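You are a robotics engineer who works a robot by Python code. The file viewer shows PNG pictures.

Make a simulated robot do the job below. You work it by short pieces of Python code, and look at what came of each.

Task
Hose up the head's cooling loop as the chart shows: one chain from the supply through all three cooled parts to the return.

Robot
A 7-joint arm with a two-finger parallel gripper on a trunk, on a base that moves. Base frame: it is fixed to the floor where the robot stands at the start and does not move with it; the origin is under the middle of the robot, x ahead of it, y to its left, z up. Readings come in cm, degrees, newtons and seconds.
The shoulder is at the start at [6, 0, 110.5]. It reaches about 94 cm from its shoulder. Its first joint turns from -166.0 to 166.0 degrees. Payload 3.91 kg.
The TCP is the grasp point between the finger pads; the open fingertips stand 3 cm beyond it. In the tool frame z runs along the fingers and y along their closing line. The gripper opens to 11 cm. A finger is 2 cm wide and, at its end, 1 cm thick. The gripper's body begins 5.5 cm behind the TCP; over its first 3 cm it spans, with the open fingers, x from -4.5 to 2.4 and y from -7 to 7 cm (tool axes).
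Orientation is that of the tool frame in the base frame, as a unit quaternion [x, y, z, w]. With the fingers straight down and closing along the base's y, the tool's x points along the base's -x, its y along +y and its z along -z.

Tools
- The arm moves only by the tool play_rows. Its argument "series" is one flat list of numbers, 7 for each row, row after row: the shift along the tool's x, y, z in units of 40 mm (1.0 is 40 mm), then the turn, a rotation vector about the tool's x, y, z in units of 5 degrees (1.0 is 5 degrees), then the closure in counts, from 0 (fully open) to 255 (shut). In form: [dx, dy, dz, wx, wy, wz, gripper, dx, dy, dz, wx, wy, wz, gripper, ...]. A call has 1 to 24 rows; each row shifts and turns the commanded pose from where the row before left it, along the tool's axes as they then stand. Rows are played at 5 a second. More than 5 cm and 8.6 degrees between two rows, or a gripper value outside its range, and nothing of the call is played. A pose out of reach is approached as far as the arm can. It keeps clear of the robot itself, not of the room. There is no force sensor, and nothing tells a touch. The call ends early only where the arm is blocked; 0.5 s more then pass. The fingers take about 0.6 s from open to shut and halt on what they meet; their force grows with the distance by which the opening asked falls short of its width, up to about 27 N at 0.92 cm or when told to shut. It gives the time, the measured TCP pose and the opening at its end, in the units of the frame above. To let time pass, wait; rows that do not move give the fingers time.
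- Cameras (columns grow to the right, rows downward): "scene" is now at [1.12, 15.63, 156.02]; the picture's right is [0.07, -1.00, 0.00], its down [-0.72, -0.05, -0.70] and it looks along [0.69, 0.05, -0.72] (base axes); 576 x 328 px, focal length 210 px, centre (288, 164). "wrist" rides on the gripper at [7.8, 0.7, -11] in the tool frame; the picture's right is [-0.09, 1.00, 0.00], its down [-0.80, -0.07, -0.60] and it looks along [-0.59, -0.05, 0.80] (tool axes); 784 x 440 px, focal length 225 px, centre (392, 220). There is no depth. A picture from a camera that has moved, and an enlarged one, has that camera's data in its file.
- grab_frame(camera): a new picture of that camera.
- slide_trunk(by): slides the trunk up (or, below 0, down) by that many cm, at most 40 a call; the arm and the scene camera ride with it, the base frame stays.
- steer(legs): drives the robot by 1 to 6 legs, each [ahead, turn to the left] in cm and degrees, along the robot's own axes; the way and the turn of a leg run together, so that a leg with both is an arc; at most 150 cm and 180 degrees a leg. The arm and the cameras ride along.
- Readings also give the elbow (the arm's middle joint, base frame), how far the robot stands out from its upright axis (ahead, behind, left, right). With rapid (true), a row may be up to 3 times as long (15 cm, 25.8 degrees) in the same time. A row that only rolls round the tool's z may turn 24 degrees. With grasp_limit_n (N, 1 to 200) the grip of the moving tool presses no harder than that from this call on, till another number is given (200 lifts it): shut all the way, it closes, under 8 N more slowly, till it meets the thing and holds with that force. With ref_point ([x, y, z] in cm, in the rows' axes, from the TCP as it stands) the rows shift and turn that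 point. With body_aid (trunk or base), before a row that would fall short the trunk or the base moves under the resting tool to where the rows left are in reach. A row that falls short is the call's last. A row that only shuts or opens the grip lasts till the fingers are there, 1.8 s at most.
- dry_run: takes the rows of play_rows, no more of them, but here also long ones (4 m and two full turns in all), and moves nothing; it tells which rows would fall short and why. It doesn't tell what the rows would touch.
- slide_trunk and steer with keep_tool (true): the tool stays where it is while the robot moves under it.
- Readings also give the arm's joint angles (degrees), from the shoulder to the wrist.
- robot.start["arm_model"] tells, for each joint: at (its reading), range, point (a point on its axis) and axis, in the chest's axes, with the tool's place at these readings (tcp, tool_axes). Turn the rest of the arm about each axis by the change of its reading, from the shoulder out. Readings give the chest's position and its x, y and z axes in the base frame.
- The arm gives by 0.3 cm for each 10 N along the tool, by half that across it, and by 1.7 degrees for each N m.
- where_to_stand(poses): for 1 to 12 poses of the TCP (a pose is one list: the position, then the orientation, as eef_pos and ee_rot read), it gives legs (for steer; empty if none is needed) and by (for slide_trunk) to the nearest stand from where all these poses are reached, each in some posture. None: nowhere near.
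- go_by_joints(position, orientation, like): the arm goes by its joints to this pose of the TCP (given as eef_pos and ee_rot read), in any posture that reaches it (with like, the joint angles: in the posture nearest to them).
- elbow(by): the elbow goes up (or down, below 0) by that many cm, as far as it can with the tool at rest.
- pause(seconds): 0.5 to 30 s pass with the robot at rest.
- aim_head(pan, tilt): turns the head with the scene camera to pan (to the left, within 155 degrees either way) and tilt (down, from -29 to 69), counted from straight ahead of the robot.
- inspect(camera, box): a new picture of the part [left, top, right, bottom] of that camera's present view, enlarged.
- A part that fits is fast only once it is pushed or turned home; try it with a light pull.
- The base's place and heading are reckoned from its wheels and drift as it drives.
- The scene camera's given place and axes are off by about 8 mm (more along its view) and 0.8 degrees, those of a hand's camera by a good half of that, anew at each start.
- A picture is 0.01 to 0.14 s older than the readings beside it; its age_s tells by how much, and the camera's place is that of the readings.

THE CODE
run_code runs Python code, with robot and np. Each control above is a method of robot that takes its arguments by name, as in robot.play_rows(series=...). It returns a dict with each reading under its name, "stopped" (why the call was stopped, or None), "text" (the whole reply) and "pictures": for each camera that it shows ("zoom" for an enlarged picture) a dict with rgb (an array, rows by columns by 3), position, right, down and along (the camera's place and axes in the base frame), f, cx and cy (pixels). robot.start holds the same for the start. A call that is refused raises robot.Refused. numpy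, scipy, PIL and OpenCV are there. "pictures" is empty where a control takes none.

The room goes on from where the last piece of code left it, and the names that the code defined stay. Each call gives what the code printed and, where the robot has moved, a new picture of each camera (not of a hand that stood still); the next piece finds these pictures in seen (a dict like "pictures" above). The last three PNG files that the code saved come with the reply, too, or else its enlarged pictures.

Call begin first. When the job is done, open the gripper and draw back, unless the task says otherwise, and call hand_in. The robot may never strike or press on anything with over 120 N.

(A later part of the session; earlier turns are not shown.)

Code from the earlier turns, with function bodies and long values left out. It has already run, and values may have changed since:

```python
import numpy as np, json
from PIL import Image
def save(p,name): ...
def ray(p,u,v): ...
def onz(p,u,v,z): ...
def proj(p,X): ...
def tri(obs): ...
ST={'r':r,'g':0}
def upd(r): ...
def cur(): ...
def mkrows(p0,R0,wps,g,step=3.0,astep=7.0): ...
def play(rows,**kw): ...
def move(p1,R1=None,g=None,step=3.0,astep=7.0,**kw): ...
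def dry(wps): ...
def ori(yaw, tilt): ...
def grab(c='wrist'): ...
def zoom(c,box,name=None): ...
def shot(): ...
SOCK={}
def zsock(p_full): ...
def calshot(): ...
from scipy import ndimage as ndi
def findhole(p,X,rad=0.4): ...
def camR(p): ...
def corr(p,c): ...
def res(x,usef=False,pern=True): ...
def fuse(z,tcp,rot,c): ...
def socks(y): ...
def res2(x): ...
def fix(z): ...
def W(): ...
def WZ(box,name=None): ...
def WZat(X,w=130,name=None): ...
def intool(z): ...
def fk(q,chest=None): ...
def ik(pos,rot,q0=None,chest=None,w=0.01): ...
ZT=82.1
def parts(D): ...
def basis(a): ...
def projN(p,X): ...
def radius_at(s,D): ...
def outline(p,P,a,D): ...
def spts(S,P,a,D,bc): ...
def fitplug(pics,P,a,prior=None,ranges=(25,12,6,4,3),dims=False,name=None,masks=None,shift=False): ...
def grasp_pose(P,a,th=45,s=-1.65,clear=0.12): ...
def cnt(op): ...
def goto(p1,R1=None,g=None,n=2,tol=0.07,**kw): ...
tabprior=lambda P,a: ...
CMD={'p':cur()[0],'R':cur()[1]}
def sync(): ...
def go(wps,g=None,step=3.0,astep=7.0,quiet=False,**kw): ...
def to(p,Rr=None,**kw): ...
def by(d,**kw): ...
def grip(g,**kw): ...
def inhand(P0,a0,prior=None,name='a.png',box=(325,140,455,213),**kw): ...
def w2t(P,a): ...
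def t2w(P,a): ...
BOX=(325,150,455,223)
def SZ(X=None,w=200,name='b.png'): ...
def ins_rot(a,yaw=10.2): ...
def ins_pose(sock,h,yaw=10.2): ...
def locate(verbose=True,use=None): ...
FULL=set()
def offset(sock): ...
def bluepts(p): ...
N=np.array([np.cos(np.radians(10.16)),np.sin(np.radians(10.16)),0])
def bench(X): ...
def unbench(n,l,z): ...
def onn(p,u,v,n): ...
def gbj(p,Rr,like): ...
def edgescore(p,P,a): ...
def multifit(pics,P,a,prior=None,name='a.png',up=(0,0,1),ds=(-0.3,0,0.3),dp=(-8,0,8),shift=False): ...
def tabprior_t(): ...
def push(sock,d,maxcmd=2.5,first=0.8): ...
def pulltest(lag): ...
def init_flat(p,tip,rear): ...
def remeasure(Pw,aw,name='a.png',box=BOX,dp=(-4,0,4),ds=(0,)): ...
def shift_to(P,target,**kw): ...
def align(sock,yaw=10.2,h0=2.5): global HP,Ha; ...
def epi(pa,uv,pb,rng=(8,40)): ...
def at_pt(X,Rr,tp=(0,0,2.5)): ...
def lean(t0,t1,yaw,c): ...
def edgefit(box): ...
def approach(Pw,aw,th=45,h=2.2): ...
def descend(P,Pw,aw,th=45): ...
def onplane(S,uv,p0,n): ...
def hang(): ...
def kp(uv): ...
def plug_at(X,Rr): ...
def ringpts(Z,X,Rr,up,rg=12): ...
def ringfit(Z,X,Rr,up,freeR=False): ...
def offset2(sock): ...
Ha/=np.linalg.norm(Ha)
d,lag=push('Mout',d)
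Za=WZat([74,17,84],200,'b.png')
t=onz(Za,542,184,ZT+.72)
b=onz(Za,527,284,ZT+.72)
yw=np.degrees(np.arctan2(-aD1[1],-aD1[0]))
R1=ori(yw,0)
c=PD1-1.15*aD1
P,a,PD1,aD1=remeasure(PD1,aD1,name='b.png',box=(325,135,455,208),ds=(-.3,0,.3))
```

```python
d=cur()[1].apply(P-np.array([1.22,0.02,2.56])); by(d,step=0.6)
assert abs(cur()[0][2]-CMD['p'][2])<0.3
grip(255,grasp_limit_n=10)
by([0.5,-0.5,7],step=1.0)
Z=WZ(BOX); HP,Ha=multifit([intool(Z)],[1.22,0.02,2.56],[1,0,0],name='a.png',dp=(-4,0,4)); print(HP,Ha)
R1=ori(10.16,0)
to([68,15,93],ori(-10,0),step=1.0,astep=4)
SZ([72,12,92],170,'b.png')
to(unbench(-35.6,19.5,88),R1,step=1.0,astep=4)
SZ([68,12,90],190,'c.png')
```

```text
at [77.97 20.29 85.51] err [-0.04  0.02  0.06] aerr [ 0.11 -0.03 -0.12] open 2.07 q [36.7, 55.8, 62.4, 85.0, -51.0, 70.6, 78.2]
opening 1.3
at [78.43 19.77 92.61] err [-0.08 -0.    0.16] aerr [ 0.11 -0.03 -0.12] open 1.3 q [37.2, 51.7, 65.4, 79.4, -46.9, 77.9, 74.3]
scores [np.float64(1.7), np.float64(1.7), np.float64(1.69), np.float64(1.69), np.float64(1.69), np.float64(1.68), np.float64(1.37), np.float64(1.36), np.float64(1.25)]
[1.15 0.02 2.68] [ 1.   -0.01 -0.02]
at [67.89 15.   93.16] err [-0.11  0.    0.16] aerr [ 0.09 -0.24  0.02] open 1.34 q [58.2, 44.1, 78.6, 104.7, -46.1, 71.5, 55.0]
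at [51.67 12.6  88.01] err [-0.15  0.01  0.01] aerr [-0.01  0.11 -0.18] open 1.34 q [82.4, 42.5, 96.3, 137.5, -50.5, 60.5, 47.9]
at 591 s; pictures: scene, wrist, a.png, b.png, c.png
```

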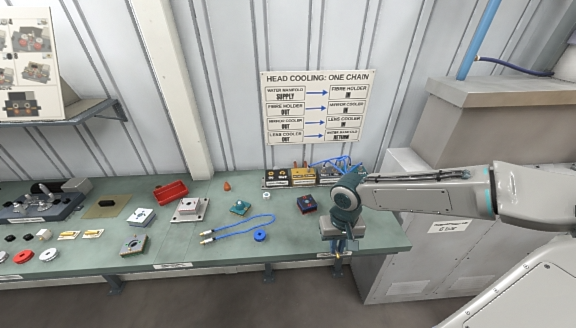

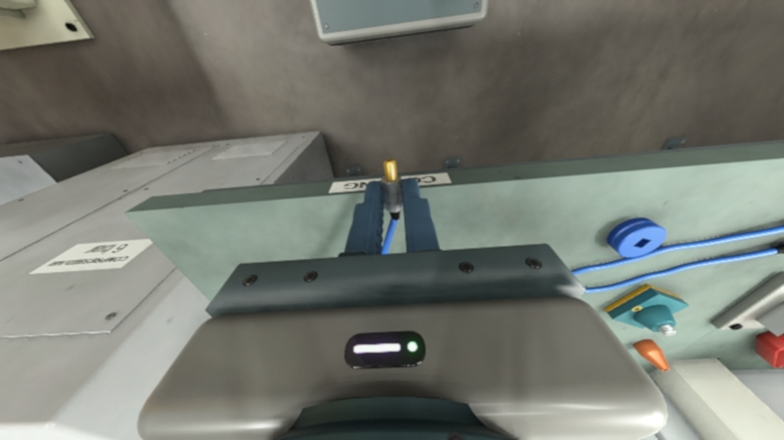

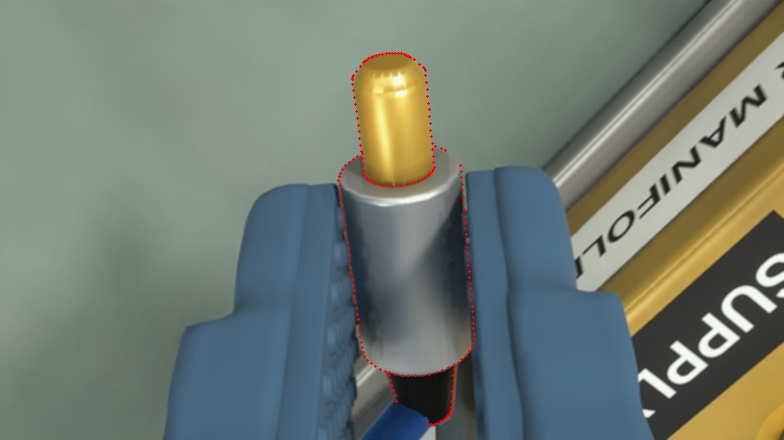

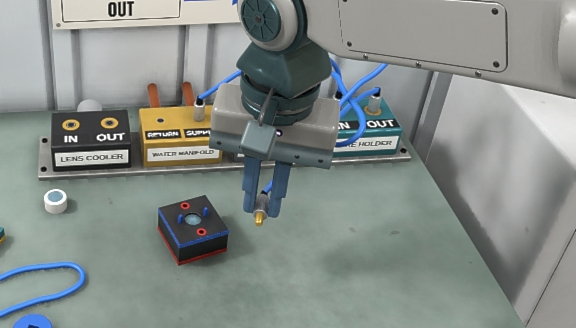

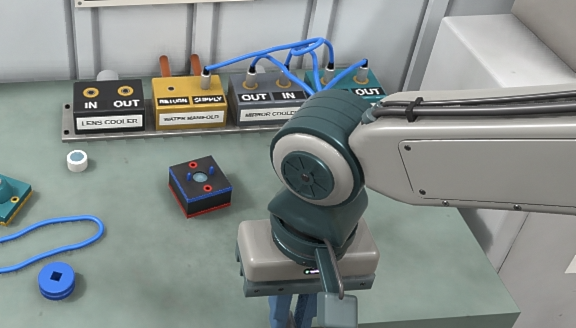

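```python
r=upd(robot.elbow(by=8)); print(r['elbow'],r['joint angles'],r['eef_pos'])
def edge_in_tool():
    Z=WZ([300,150,480,251]); im=np.asarray(Z['rgb']).astype(float); g=ndi.gaussian_filter(im.mean(2),1.2); out=[]
    for u in [10,25,40,745,760,775]:
        v0=proj(Z,unbench(-34.05,bench(onz(Z,u,230,ZT))[1],ZT))[1]; a_=int(v0-25); dg=np.gradient(g[a_:a_+50,u]); v=a_+dg.argmax()
        X=onz(Z,u+.5,v+.5,ZT); out.append(np.r_[w2t(X,X)[0],bench(X)[0]])
    out=np.array(out); print(out); save(Z,'a.png'); return np.median(out,0)
to(unbench(-35.55,19.5,85.6),R1,step=0.6)
e=edge_in_tool()
Z=WZ(BOX); HP,Ha=multifit([intool(Z)],HP,Ha,name='b.png',ds=(0,),dp=(-4,0,4)); print(HP,Ha)
```

```text
[28.16, -0.66, 131.4] [82.9, 18.8, 85.1, 137.5, -27.6, 44.3, 23.3] [51.72, 12.61, 88.02]
at [51.87 12.59 85.8 ] err [ 0.   -0.01  0.2 ] aerr [-0.12  0.1  -0.18] open 1.34 q [74.7, 20.6, 76.4, 138.8, -31.9, 40.7, 27.0]
[[ -1.54  -7.36   3.71 -34.04]
 [ -1.54  -7.07   3.71 -34.04]
 [ -1.55  -6.79   3.71 -34.03]
 [ -1.51   5.97   3.69 -34.03]
 [ -1.52   6.23   3.69 -34.02]
 [ -1.52   6.49   3.68 -34.02]]
scores [np.float64(1.53), np.float64(1.52), np.float64(1.35)]
[1.17 0.02 2.64] [ 1.   -0.   -0.03]
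at 594 s; pictures: scene, wrist, a.png, b.png
```

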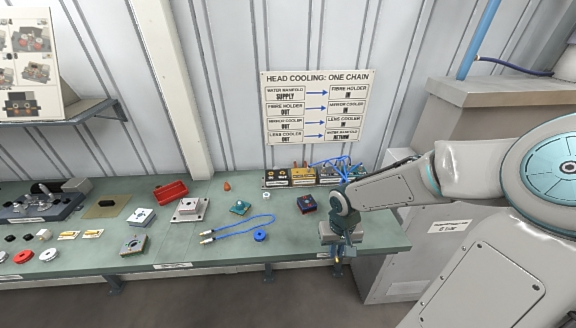

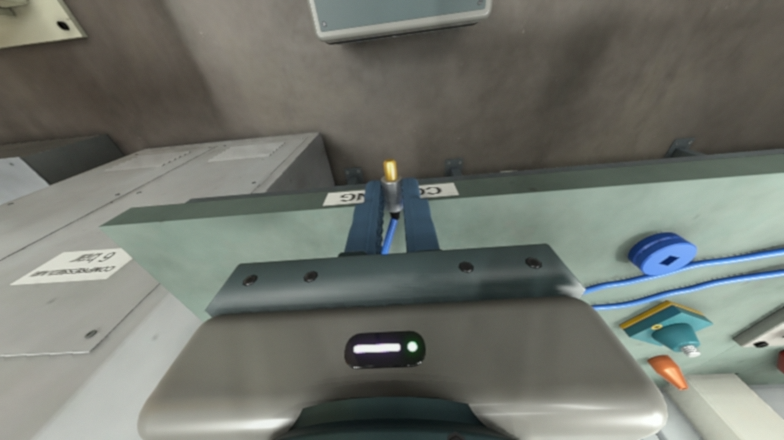

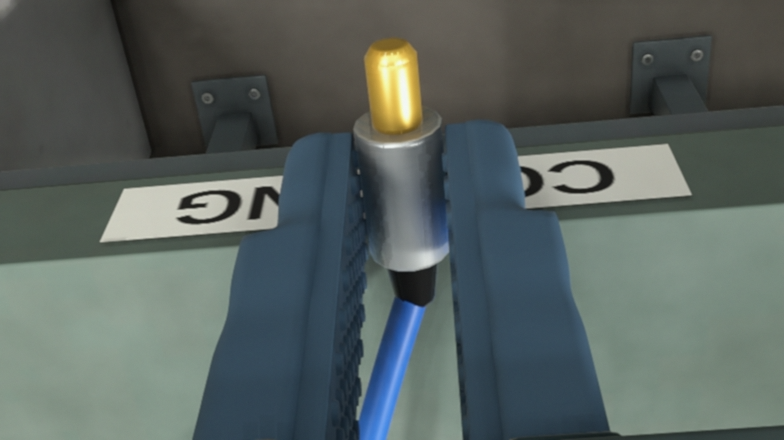

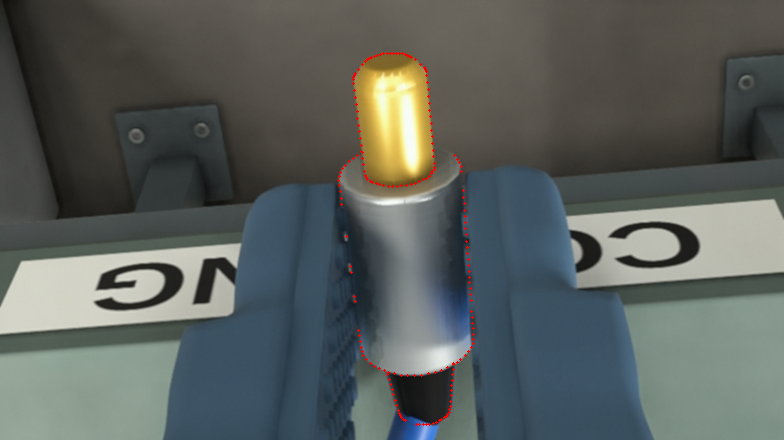

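```python
def edge_pivot(steps):
    global HP,Ha
    grip(255,grasp_limit_n=1.5); ims=[]; e0=cur()[0][2]-CMD['p'][2]
    for dn,dz in steps:
        by(N*dn+[0,0,dz],step=0.2,quiet=True)
        lag=cur()[0][2]-CMD['p'][2]-e0
        Zh=WZ(BOX); HP,Ha=multifit([intool(Zh)],HP,Ha,name='a.png',ds=(0,),dp=(-16,-8,0,8,16)); th=np.degrees(np.arctan2(Ha[0],Ha[2]))
        print(HP,Ha,'theta %.1f lag %.2f corner s %.2f'%(th,lag,(np.array([1,0,3])-HP)@Ha),bench(cur()[0])); ims.append(np.array(Image.open('a.png'))[:,250:550])
        if lag>0.4 or th<51: break
    Image.fromarray(np.hstack(ims)).save('a.png')
edge_pivot([(0,-1.0),(0,-0.5),(0.05,-0.5),(0.05,-0.4)])
```

```text
opening 1.33
scores [np.float64(1.42), np.float64(1.42), np.float64(1.4), np.float64(1.39), np.float64(1.01)]
[1.09 0.01 2.87] [ 0.97 -0.    0.23] theta 76.9 lag -0.07 corner s -0.06 [-35.68  19.67  84.72]
scores [np.float64(1.46), np.float64(1.46), np.float64(1.46), np.float64(1.46), np.float64(1.45)]
[1.14 0.02 2.76] [0.95 0.   0.31] theta 71.8 lag -0.08 corner s -0.05 [-35.77  19.7   84.21]
scores [np.float64(1.62), np.float64(1.61), np.float64(1.61), np.float64(1.6), np.float64(1.6)]
[1.1  0.02 2.84] [0.85 0.01 0.53] theta 58.1 lag 0.00 corner s 0.00 [-35.57  19.71  83.79]
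scores [np.float64(1.77), np.float64(1.77), np.float64(1.77), np.float64(1.76), np.float64(1.76)]
[1.06 0.02 2.88] [0.78 0.   0.63] theta 51.0 lag 0.01 corner s 0.03 [-35.55  19.54  83.4 ]
at 598 s; pictures: scene, wrist, a.png
```

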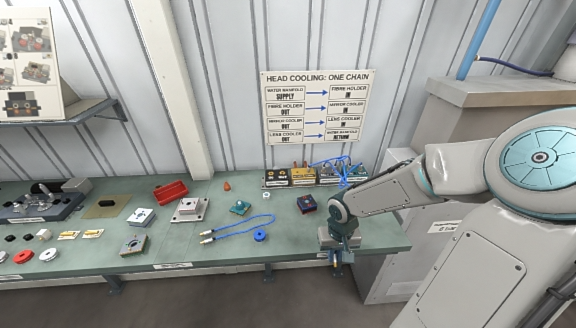

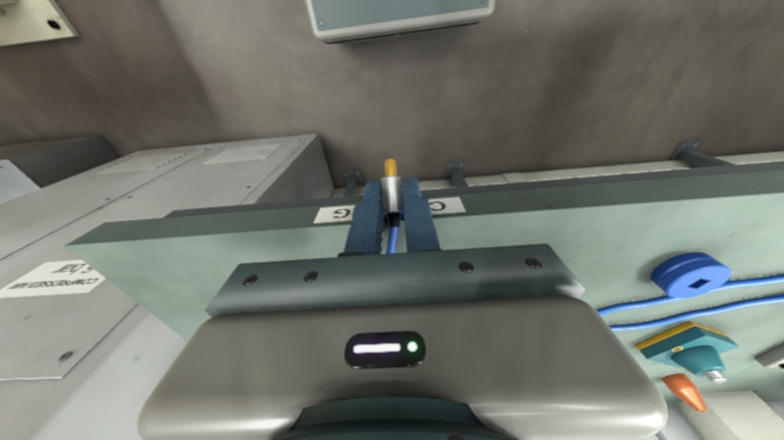

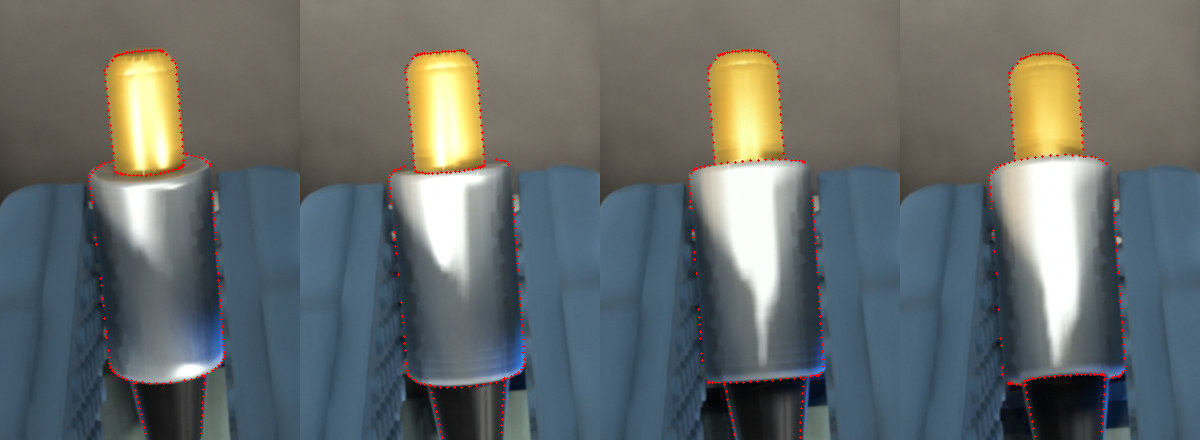

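```python
grip(255,grasp_limit_n=200)
by(-N*0.5+np.array([0,0,1.5]),step=.5); by([0,0,5])
print(cur())
```

```text
opening 1.25
at [51.42 12.65 84.94] err [-0.06  0.12  0.24] aerr [-0.22 -0.13 -0.18] open 1.25 q [72.3, 20.6, 73.7, 139.9, -33.0, 38.8, 28.0]
at [51.41 12.61 89.75] err [-0.07  0.08  0.05] aerr [-0.23 -0.02 -0.18] open 1.25 q [90.9, 17.0, 93.1, 136.8, -23.9, 46.7, 20.0]
(array([51.41, 12.61, 89.75]), Rotation.from_matrix(array([[-0.98, -0.17,  0.  ],
                            [-0.17,  0.98, -0.  ],
                            [ 0.  , -0.  , -1.  ]])))
at 601 s; pictures: scene, wrist
```

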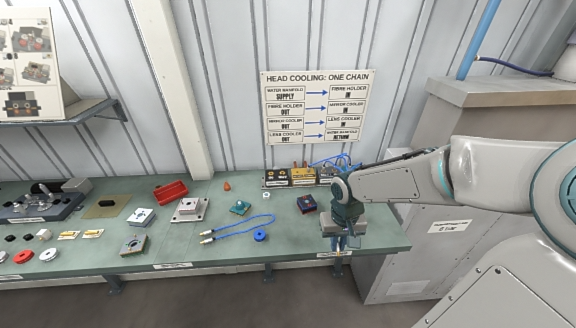

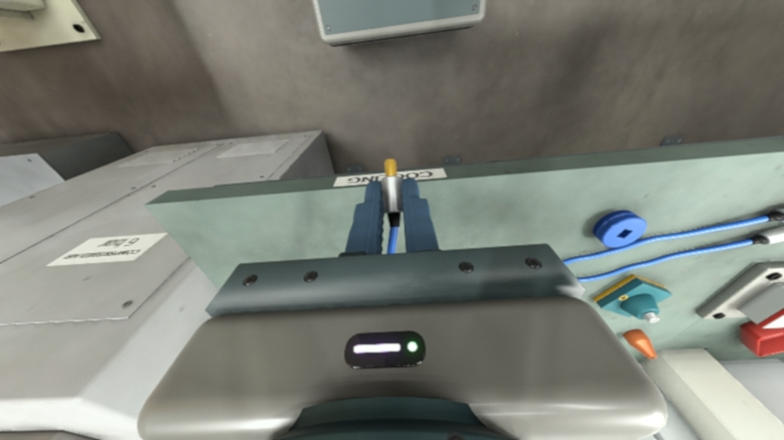

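```python
Z=WZ(BOX); P,a=multifit([intool(Z)],HP,Ha,name='a.png'); print(P,a,np.degrees(np.arctan2(a[0],a[2])),HP,Ha)
SZ(np.array([72,20,88.]),50,'b.png')
```

```text
scores [np.float64(1.71), np.float64(1.71), np.float64(1.71), np.float64(1.44), np.float64(1.44), np.float64(1.38), np.float64(1.24), np.float64(0.99), np.float64(0.98)]
[1.06 0.02 2.88] [0.78 0.   0.63] 51.063959021778295 [1.06 0.02 2.88] [0.78 0.   0.63]
at 601 s; pictures: a.png, b.png
```

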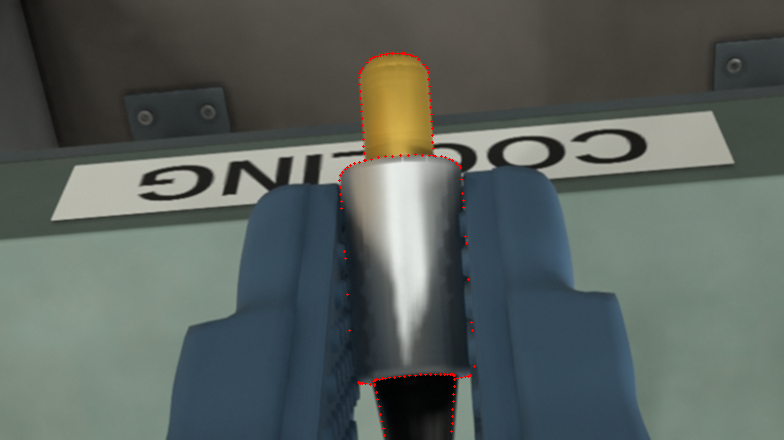

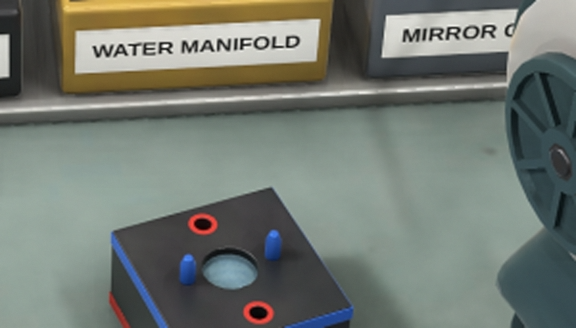

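```python
r=robot.inspect(camera='scene',box=[240,140,420,262]); Image.fromarray(r['pictures']['zoom']['rgb']).save('b.png')
p,Ri=ins_pose('Lin',2.5,10.2); print(p,Ri.as_matrix())
p0,R0=cur()
print(dry([(p0+[0,0,8],R0),(np.array([66,22,100.]),Ri),(p+[0,0,5],Ri),(p,Ri),(p-[0,0,4.5],Ri)]))
print(ST['r'])
```

```text
[82.   37.05 93.49] [[-0.62 -0.18  0.77]
 [-0.11  0.98  0.14]
 [-0.78 -0.   -0.63]]
every row is in reach
{'stopped': None, 'text': "time: 600.8\neef_pos: [51.41, 12.61, 89.75]\nee_rot: [-0.087, 0.996, -0.002, 0.0]\nopening: 1.25\njoint angles: [90.9, 17.0, 93.1, 136.8, -23.9, 46.7, 20.0]\nelbow: [26.63, 0.29, 131.96]\njoints allow a turn about the tool's z of: [170.0, -240.0]\ntrunk travel left (down, up): [-40.0, 21.0]\nrobot x, y, heading: [14.75, 9.07, 10.7]\nstands out: [42.0, 25.3, 25.8, 25.8]\nchest position: [14.88, 9.19, 95.46]\nchest axes: [[0.9822, 0.1878, -0.0001], [-0.1878, 0.9822, 0.0001], [0.0001, -0.0001, 1.0]]\nhead pan, tilt: [-5.0, 35.9]", 'time': 600.8, 'eef_pos': [51.41, 12.61, 89.75], 'ee_rot': [-0.087, 0.996, -0.002, 0.0], 'opening': 1.25, 'joint angles': [90.9, 17.0, 93.1, 136.8, -23.9, 46.7, 20.0], 'elbow': [26.63, 0.29, 131.96], "joints allow a turn about the tool's z of": [170.0, -240.0], 'trunk travel left (down, up)': [-40.0, 21.0], 'robot x, y, heading': [14.75, 9.07, 10.7], 'stands out': [42.0, 25.3, 25.8, 25.8], 'chest position': [14.88, 9.19, 95.46], 'chest axes': [[0.9822, 0.1878, -0.0001], [-0.1878, 0.9822, 0.0001], [0.0001, -0.0001, 1.0]], 'head pan, tilt': [-5.0, 35.9], 'pictures': {}}
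at 601 s; pictures: scene, wrist, b.png
```

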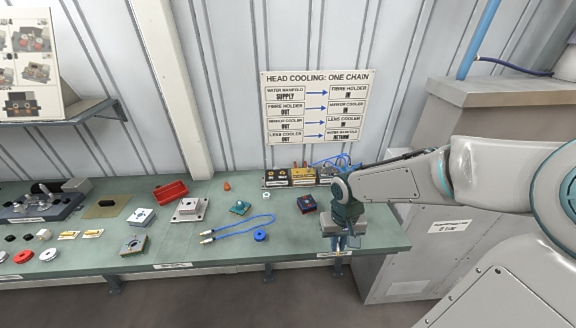

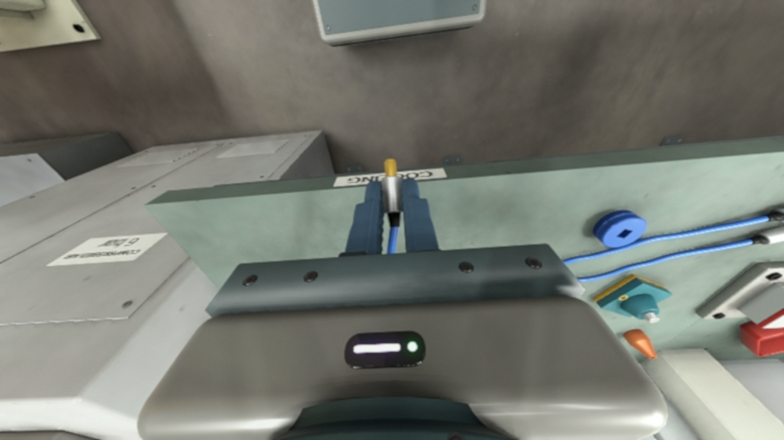

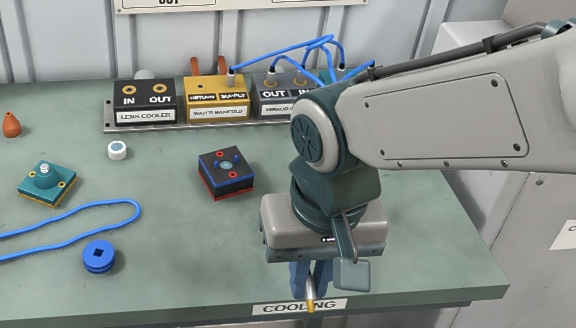

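```python
to([54,14,100],ori(10.16,15),step=2)
to([62,22,103],ori(10.16,40),step=2)
r=robot.inspect(camera='scene',box=[220,110,420,246]); Image.fromarray(r['pictures']['zoom']['rgb']).save('b.png')
```

```text
at [ 54.01  14.07 100.36] err [0.01 0.07 0.36] aerr [ 0.06  0.01 -0.09] open 1.25 q [114.5, 26.3, 126.1, 130.9, -30.7, 53.6, 28.7]
at [ 61.93  22.02 103.15] err [-0.07  0.02  0.15] aerr [ 0.02 -0.03 -0.14] open 1.25 q [115.8, 14.8, 131.4, 130.1, -47.3, 27.1, 50.0]
at 604 s; pictures: scene, wrist, b.png
```

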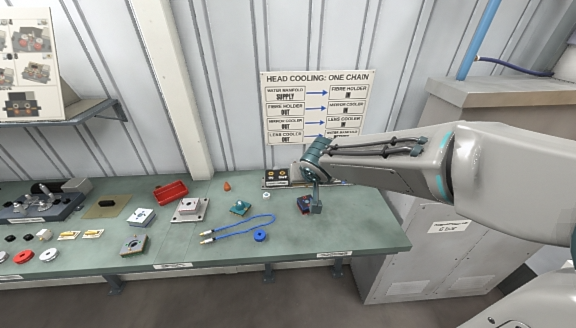

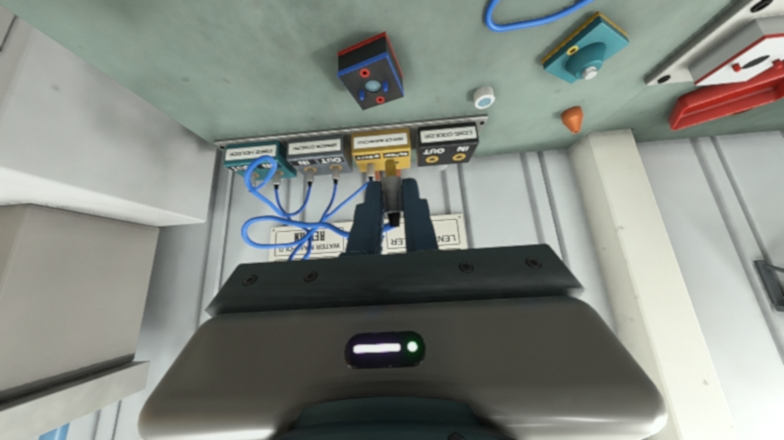

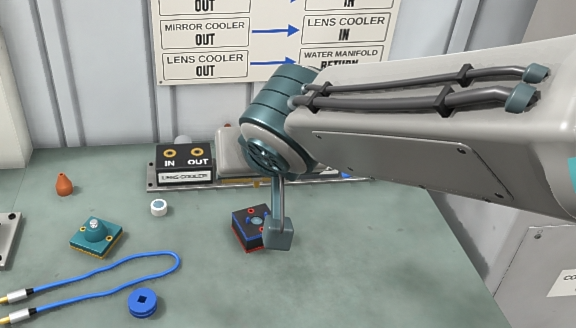

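```python
p,Ri=ins_pose('Lin',6,10.2)
go([(np.array([74,34,101.]),Ri),(p,Ri)],step=1.6,astep=4)
r=robot.inspect(camera='scene',box=[220,110,420,246]); Image.fromarray(r['pictures']['zoom']['rgb']).save('b.png')
```

```text
at [82.08 37.07 97.06] err [0.08 0.02 0.07] aerr [ 0.01 -0.11 -0.19] open 1.25 q [139.1, -30.9, 147.8, 98.5, -1.5, 5.4, 22.0]
at 608 s; pictures: scene, wrist, b.png
```

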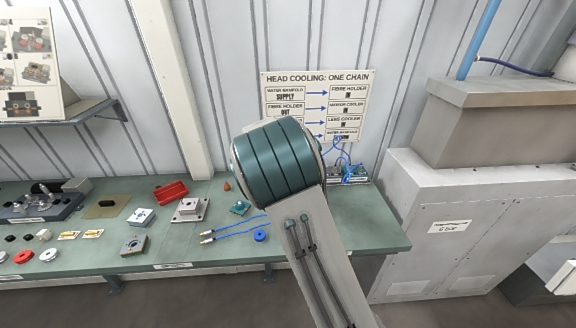

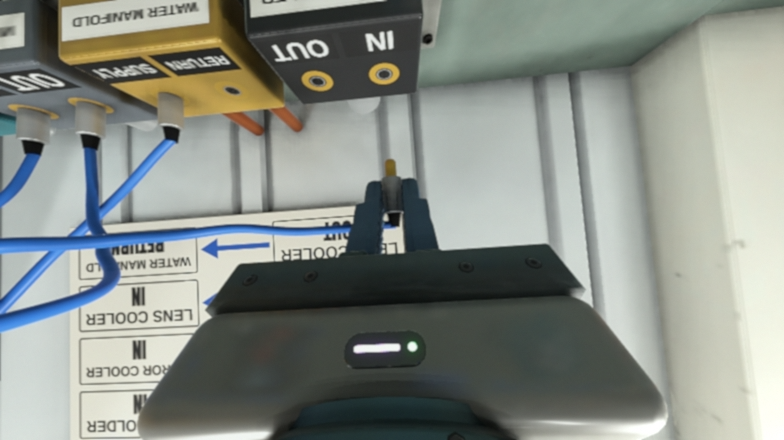

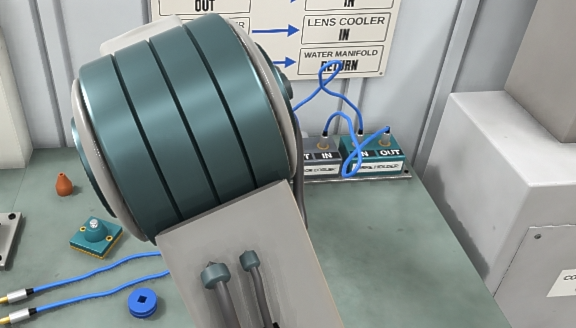

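```python
r=robot.slide_trunk(by=-10,keep_tool=True); print(r['text']); upd(r) if 'upd' in globals() else None
```

```text
time: 610.1
eef_pos: [81.95, 37.06, 97.22]
ee_rot: [-0.08, 0.899, 0.037, 0.43]
opening: 1.25
joint angles: [136.1, -25.2, 143.4, 90.3, 3.0, 19.2, 15.2]
elbow: [33.36, 24.66, 118.88]
trunk travel left (down, up): [-30.0, 31.0]
robot x, y, heading: [14.75, 9.07, 10.7]
stands out: [74.1, 25.3, 25.8, 25.8]
chest position: [14.9, 9.14, 85.72]
chest axes: [[0.9822, 0.1878, -0.0001], [-0.1878, 0.9822, -0.0001], [0.0, 0.0001, 1.0]]
head pan, tilt: [-5.0, 35.9]
at 610 s; pictures: scene, wrist
```

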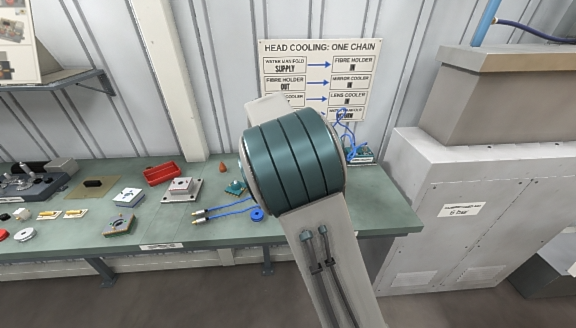

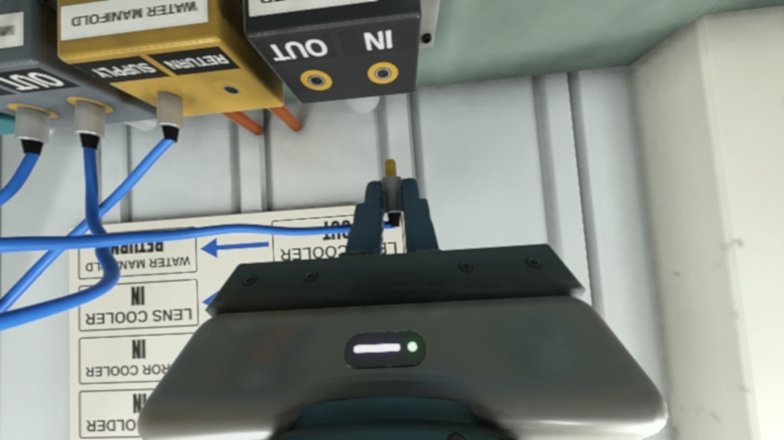

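```python
d=align('Lin',yaw=10.2)
d2=offset2('Lin')
```

```text
at [81.78 37.22 93.52] err [-0.22  0.17  0.03] aerr [-0.04 -0.12 -0.09] open 1.25 q [134.4, -27.5, 141.2, 93.8, 9.4, 14.4, 10.7]
scores [np.float64(1.69), np.float64(1.69), np.float64(1.69)]
inhand [1.06 0.02 2.87] [ 0.78 -0.    0.63] before [1.06 0.02 2.88] [0.78 0.   0.63]
at [81.92 37.13 92.49] err [-0.08  0.09  0.11] aerr [-0.21 -0.   -0.09] open 1.25 q [134.0, -28.5, 140.6, 94.8, 12.6, 12.8, 8.1]
holes ['Ret', 'Lout', 'Lin'] dx [-0.03 -0.05 -0.    0.    0.01 -0.08] res 0.1854185853405852
tip-socket [-0.11  0.02  1.5 ] axis [-0.01 -0.21]
at [82.09 37.05 91.32] err [0.   0.04 0.09] aerr [-0.21 -0.   -0.09] open 1.25 q [133.2, -29.8, 139.1, 95.4, 18.9, 11.8, 2.7]
holes ['Lout', 'Lin'] dx [-0.08 -0.01  0.14 -0.    0.01 -0.04] res 0.19260549312070907
tip-socket [ 0.01 -0.02  0.48] axis [-0.   -0.21]
ring: tip-socket [ 0.07 -0.01  0.46] by readings [ 0.09 -0.01  0.34]
at 613 s; pictures: scene, wrist, a.png, b.png
```

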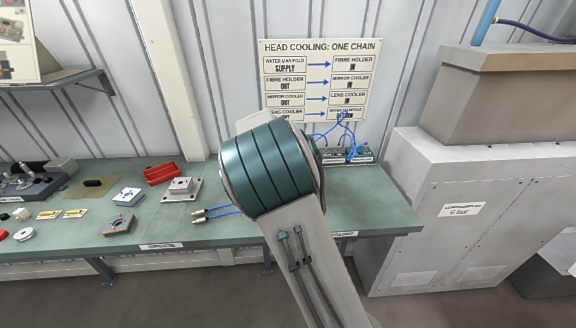

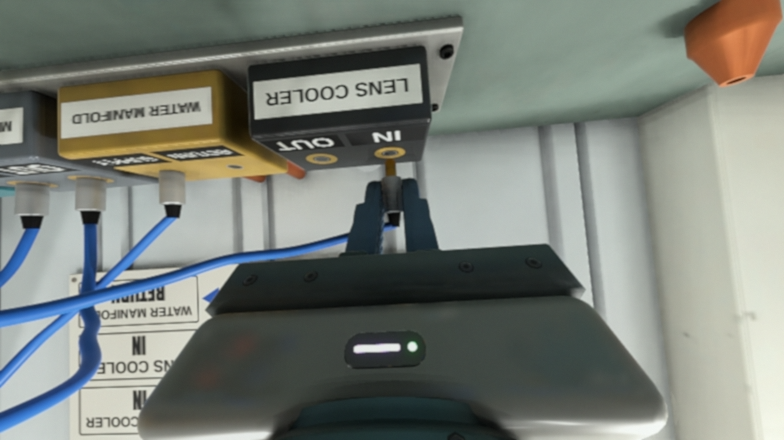

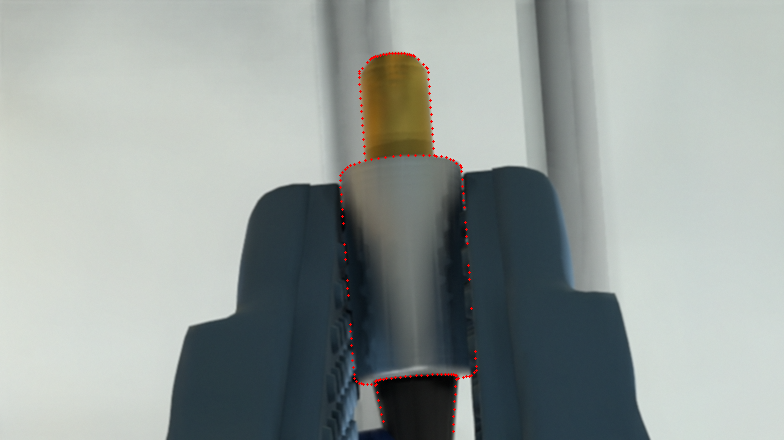

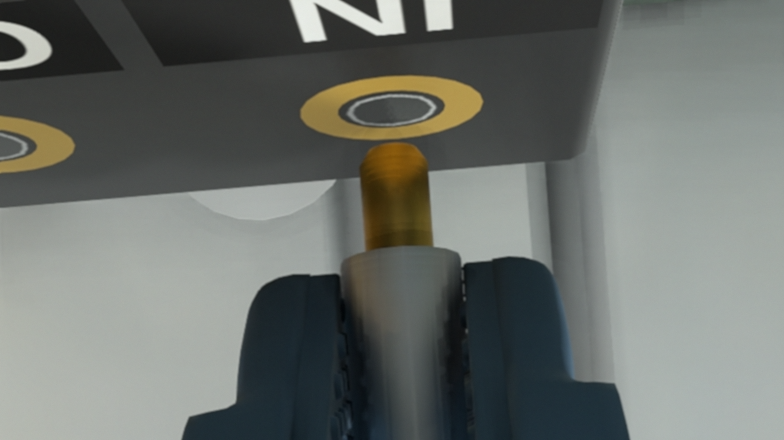

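```python
by([-0.05,0,0],quiet=True); d=offset2('Lin')
d,lag=push('Lin',d)
```

```text
ring: tip-socket [ 0.07 -0.01  0.44] by readings [ 0.08 -0.01  0.32]
cmd -0.36 depth [-0.16  0.11 -0.33] lag 0.03 open 1.25
cmd -0.64 depth [-0.11  0.04 -0.55] lag 0.09 open 1.25
cmd -0.92 depth [-0.02  0.1  -0.52] lag 0.39 open 1.25
cmd -1.20 depth [-0.1   0.08 -0.83] lag 0.37 open 1.25
cmd -1.48 depth [ 0.03  0.21 -0.88] lag 0.60 open 1.25
cmd -1.76 depth [-0.12  0.12 -1.23] lag 0.53 open 1.25
at 618 s; pictures: scene, wrist, a.png
```

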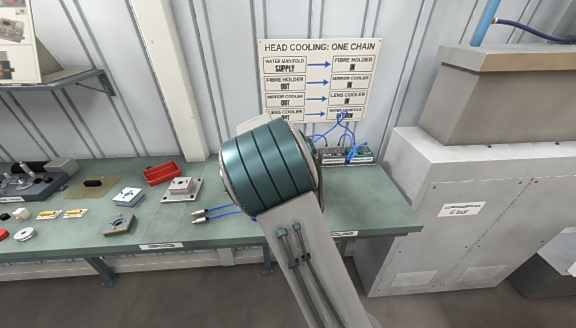

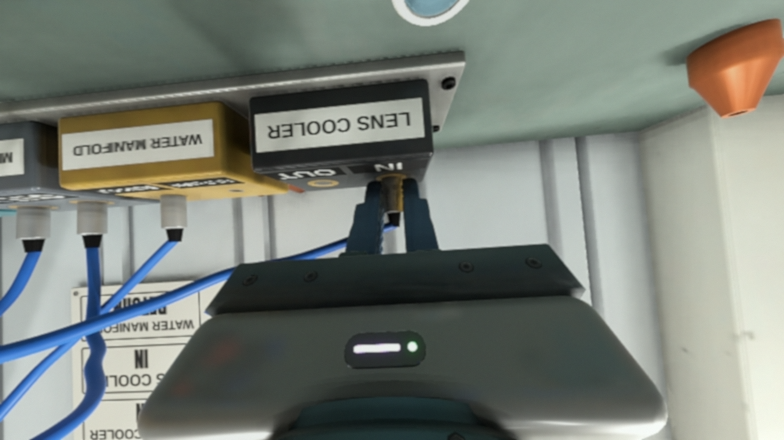

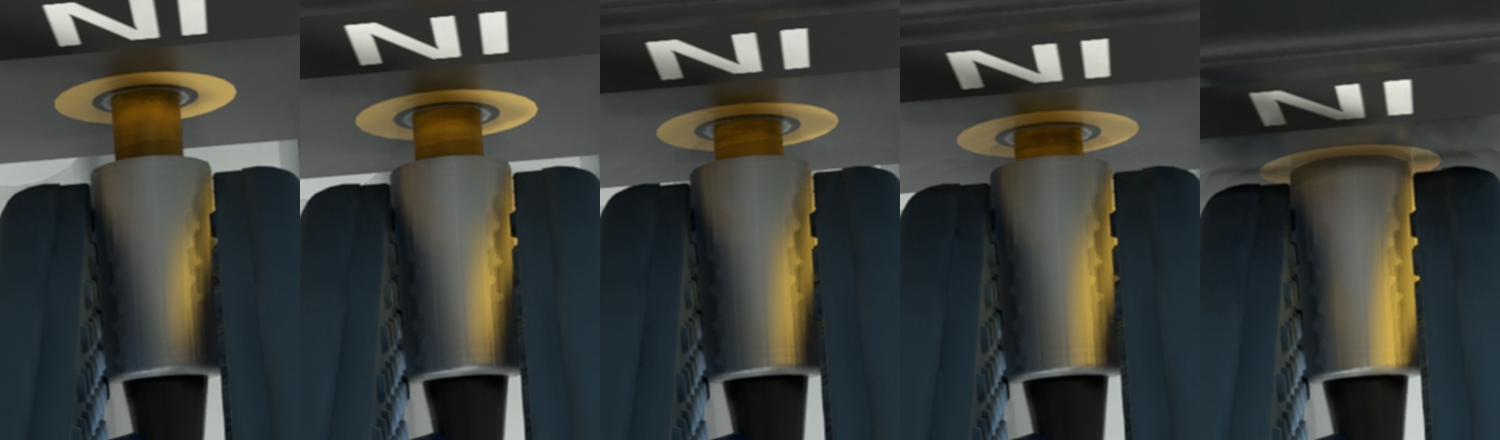

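```python
by([0,0,0.55],step=0.2)
grip(cnt(1.9)); by(-N*0.2+np.array([0,0,0.4]),step=0.2); grip(255)
ims=[]
z0=cur()[0][2]; ims.append(WZ(BOX)['rgb'][:,250:550])
by([0,0,-0.7],step=0.15); z1=cur()[0][2]; ims.append(WZ(BOX)['rgb'][:,250:550])
by([0,0,1.0],step=0.2); z2=cur()[0][2]; ims.append(WZ(BOX)['rgb'][:,250:550])
by([0,0,-0.3],step=0.2); z3=cur()[0][2]; ims.append(WZ(BOX)['rgb'][:,250:550])
print(z0,z1,z2,z3)
Image.fromarray(np.hstack(ims)).save('a.png')
```

```text
at [81.88 37.18 89.74] err [-0.16  0.17  0.16] aerr [-0.21 -0.05 -0.08] open 1.25 q [134.1, -30.5, 140.6, 96.9, 19.6, 9.2, 2.2]
opening 1.85
at [81.66 37.05 90.19] err [-0.18  0.07  0.21] aerr [-0.16 -0.   -0.19] open 1.85 q [133.5, -30.1, 140.0, 97.0, 19.5, 9.7, 2.2]
opening 1.27
at [81.63 37.03 90.16] err [-0.21  0.05  0.88] aerr [ 0.01 -0.76 -0.14] open 1.27 q [133.6, -30.1, 140.3, 97.5, 19.7, 8.4, 2.1]
at [81.71 37.06 90.2 ] err [-0.13  0.08 -0.08] aerr [-0.25  0.46 -0.08] open 1.27 q [133.4, -30.2, 139.8, 96.7, 19.6, 10.5, 2.2]
at [81.71 37.06 90.2 ] err [-0.13  0.08  0.22] aerr [-0.41  0.44 -0.28] open 1.27 q [133.5, -30.2, 139.9, 96.7, 19.6, 10.4, 2.1]
90.23 90.16 90.2 90.2
at 624 s; pictures: scene, wrist, a.png
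```

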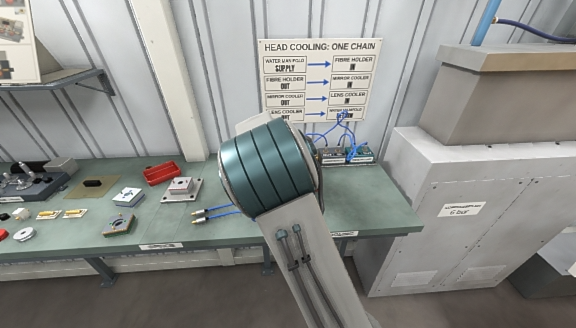

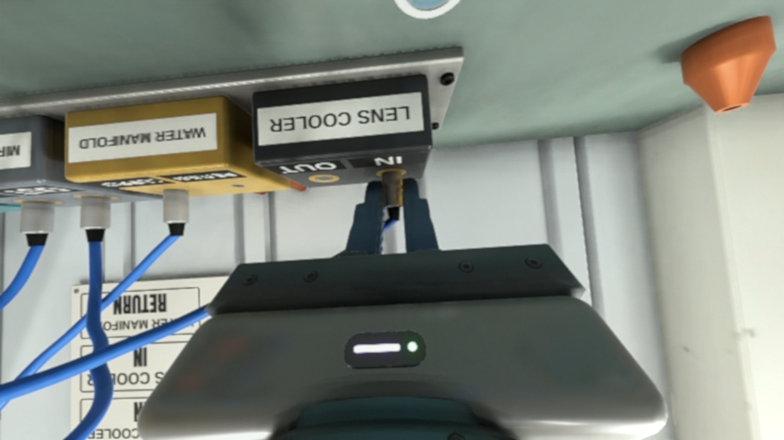

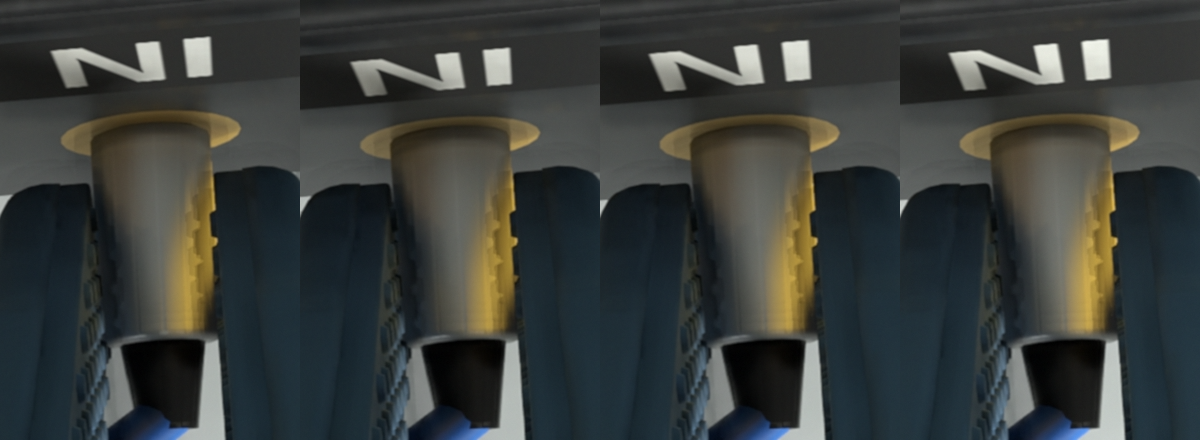

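```python
grip(cnt(2.3)); FULL.add('Lin')
by(-N*3+np.array([0,0,1.0]),step=0.8)
by(-N*7+np.array([0,0,5.0]),step=1.5)
```

```text
opening 2.29
at [78.72 36.57 91.04] err [-0.17  0.12  0.06] aerr [ 0.21 -0.12 -0.15] open 2.29 q [127.3, -26.4, 135.1, 102.5, 18.7, 8.6, 3.2]
at [71.97 35.33 96.12] err [-0.03  0.12  0.14] aerr [ 0.31 -0.11 -0.1 ] open 2.29 q [100.1, -19.0, 109.8, 110.5, 11.7, 13.0, 9.9]
at 628 s; pictures: scene, wrist
```

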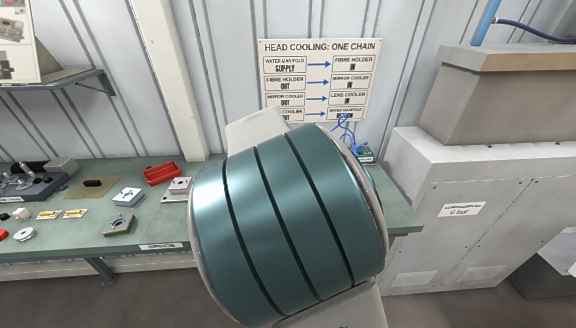

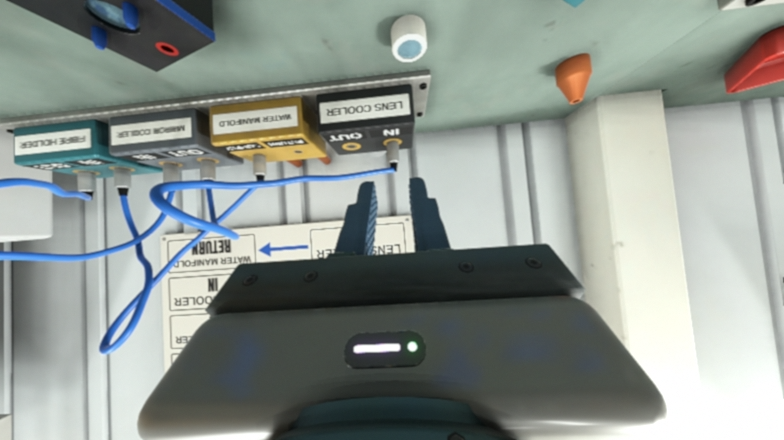

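```python
V1=W()
to([68,33,104],ori(10.16,30),step=2,astep=5)
V2=W(); save(V2,'a.png')
to([70,26,108],ori(10.16,20),step=2,astep=5)
V3=W()
```

```text
at [ 67.87  33.08 104.27] err [-0.13  0.08  0.27] aerr [-0.1  -0.15  0.02] open 2.29 q [99.3, -14.2, 105.7, 92.5, 9.9, 53.9, 7.4]
at [ 69.77  26.07 108.05] err [-0.23  0.07  0.05] aerr [-0.15 -0.02 -0.05] open 2.29 q [120.0, -18.3, 110.5, 78.9, 19.3, 74.5, -6.7]
at 631 s; pictures: scene, wrist, a.png
```

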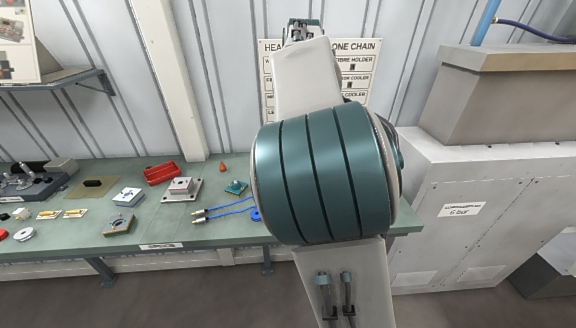

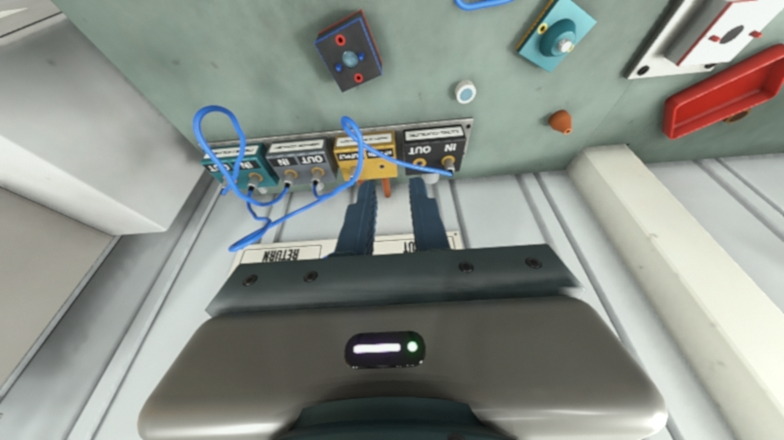

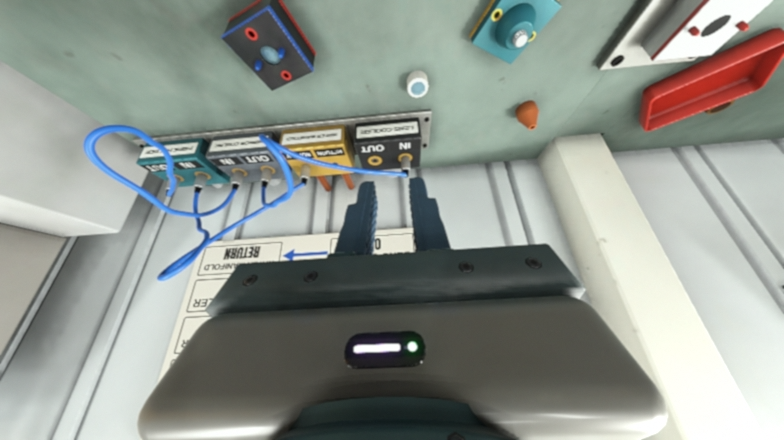

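```python
def colpts(pic,u,v0,v1):
    m=bluepts(pic)[v0:v1,u]; lab,n=ndi.label(m); return [v0+np.nonzero(lab==i)[0].mean()+.5 for i in range(1,n+1)]
for u in [385,365,345,325,305,285,265,245,225,200,180,165]:
    for v in colpts(V1,u,165,192)[:2]:
        a=epi(V1,(u+.5,v),V2); b=epi(V1,(u+.5,v),V3)
        best=min([(np.linalg.norm(x-y),0.5*(x+y)) for x in a for y in b],key=lambda t:t[0],default=None)
        if best: print(u,round(v,1),round(best[0],2),bench(best[1]))
for uv in [(157,195),(175,212),(200,224),(225,233)]:
    a=epi(V1,uv,V2); b=epi(V1,uv,V3); print(uv,[bench(x) for x in a],[bench(x) for x in b])
print({k:bench(v) for k,v in SOCK.items()})
WZ([250,100,480,229],'a.png')
```

```text
385 171.0 0.22 [-0.7  37.33 90.48]
365 174.0 0.4 [-1.94 35.27 90.94]
345 177.5 0.01 [-2.93 33.34 91.37]
325 178.5 0.34 [-3.82 31.57 91.51]
305 179.0 0.36 [-4.79 29.97 91.63]
285 182.0 0.31 [-6.06 28.68 92.07]
265 184.0 0.2 [-7.17 27.52 92.37]
245 186.0 0.08 [-8.3  26.57 92.67]
225 186.0 0.11 [-9.25 25.69 92.78]
200 185.0 1.74 [-10.36  24.75  92.84]
180 186.0 1.01 [-11.67  24.6   93.14]
165 188.0 0.67 [-12.55  24.54  93.43]
(157, 195) [array([-13.23,  24.76,  93.98])] [array([-13.27,  24.81,  94.  ])]
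(175, 212) [array([-13.23,  25.83,  95.07])] [array([-12.94,  25.53,  95.02])]
(200, 224) [array([-13.18,  27.28,  95.88]), array([-12.03,  26.19,  95.77]), array([-6.39, 20.8 , 95.23]), array([ 2.44, 12.37, 94.4 ])] [array([-12.09,  26.24,  95.77]), array([-3.56, 18.1 , 94.97]), array([-0.22, 14.91, 94.65]), array([ 0.86, 13.88, 94.55]), array([ 1.85, 12.93, 94.45])]
(225, 233) [array([-13.08,  28.68,  96.5 ]), array([-9.88, 26.  , 96.36]), array([-4.86, 21.82, 96.15])] [array([-11.31,  27.2 ,  96.42]), array([-9.76, 25.9 , 96.36]), array([-5.04, 21.96, 96.15]), array([-3.72, 20.86, 96.1 ])]
{'Fout': array([ 0.  ,  0.  , 87.11]), 'Fin': array([-0.  ,  4.78, 87.11]), 'Min': array([-0.  , 11.16, 87.11]), 'Mout': array([-0.  , 15.94, 87.11]), 'Sup': array([-0.  , 22.33, 87.11]), 'Ret': array([-0.  , 27.11, 87.11]), 'Lout': array([-0.  , 33.49, 87.11]), 'Lin': array([-0.  , 38.27, 87.11])}
at 631 s; pictures: a.png
```

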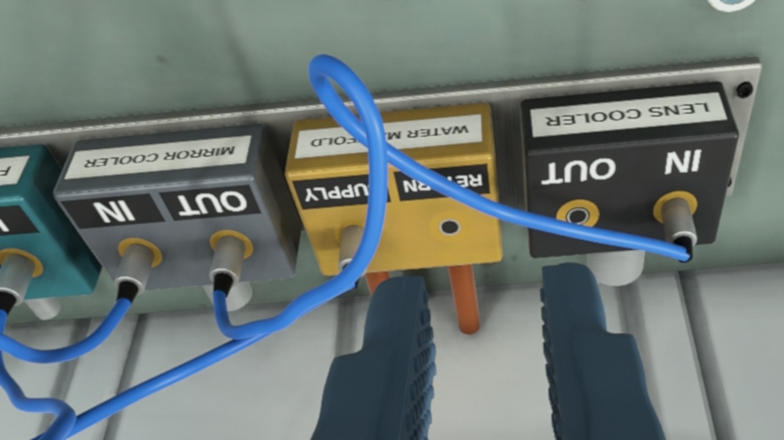

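```python
r=upd(robot.slide_trunk(by=15,keep_tool=True)); print(r['joint angles'],r['elbow'],r['chest position']); sync()
a0=np.array([np.cos(np.radians(115)),np.sin(np.radians(115)),0]); P0=np.array([53.9,53.3,ZT+.72])
pg,Rg=grasp_pose(P0,a0); print(pg)
print(dry([(np.array([62,38,106.]),ori(-25,-10)),(pg+[0,0,14],Rg),(pg,Rg)]))
```

```text
[119.8, -20.1, 115.3, 101.5, 22.8, 51.0, -10.7] [28.92, 23.19, 135.7] [14.93, 9.17, 100.44]
[55.19 50.52 85.05]
every row is in reach
at 634 s; pictures: scene, wrist
```

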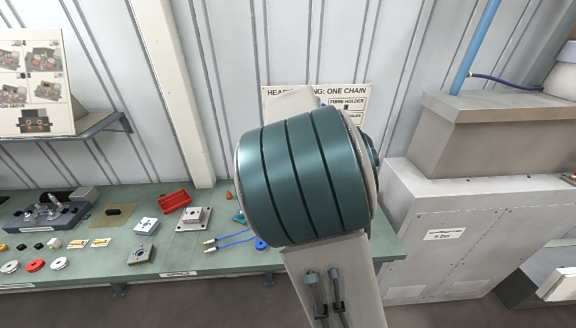

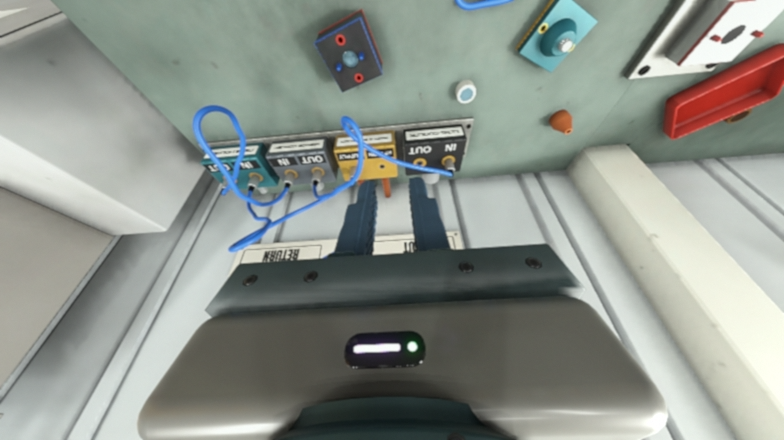

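```python
go([(np.array([62,38,106.]),ori(-25,-10)),(pg+[0,0,12],Rg)],step=2.5,astep=6)
WZ([290,90,500,208],'a.png')
```

```text
at [55.23 50.63 97.08] err [0.04 0.11 0.03] aerr [-0.19 -0.01  0.12] open 2.29 q [116.8, -38.6, 125.2, 106.0, 79.5, 80.0, 50.8]
at 638 s; pictures: scene, wrist, a.png
```

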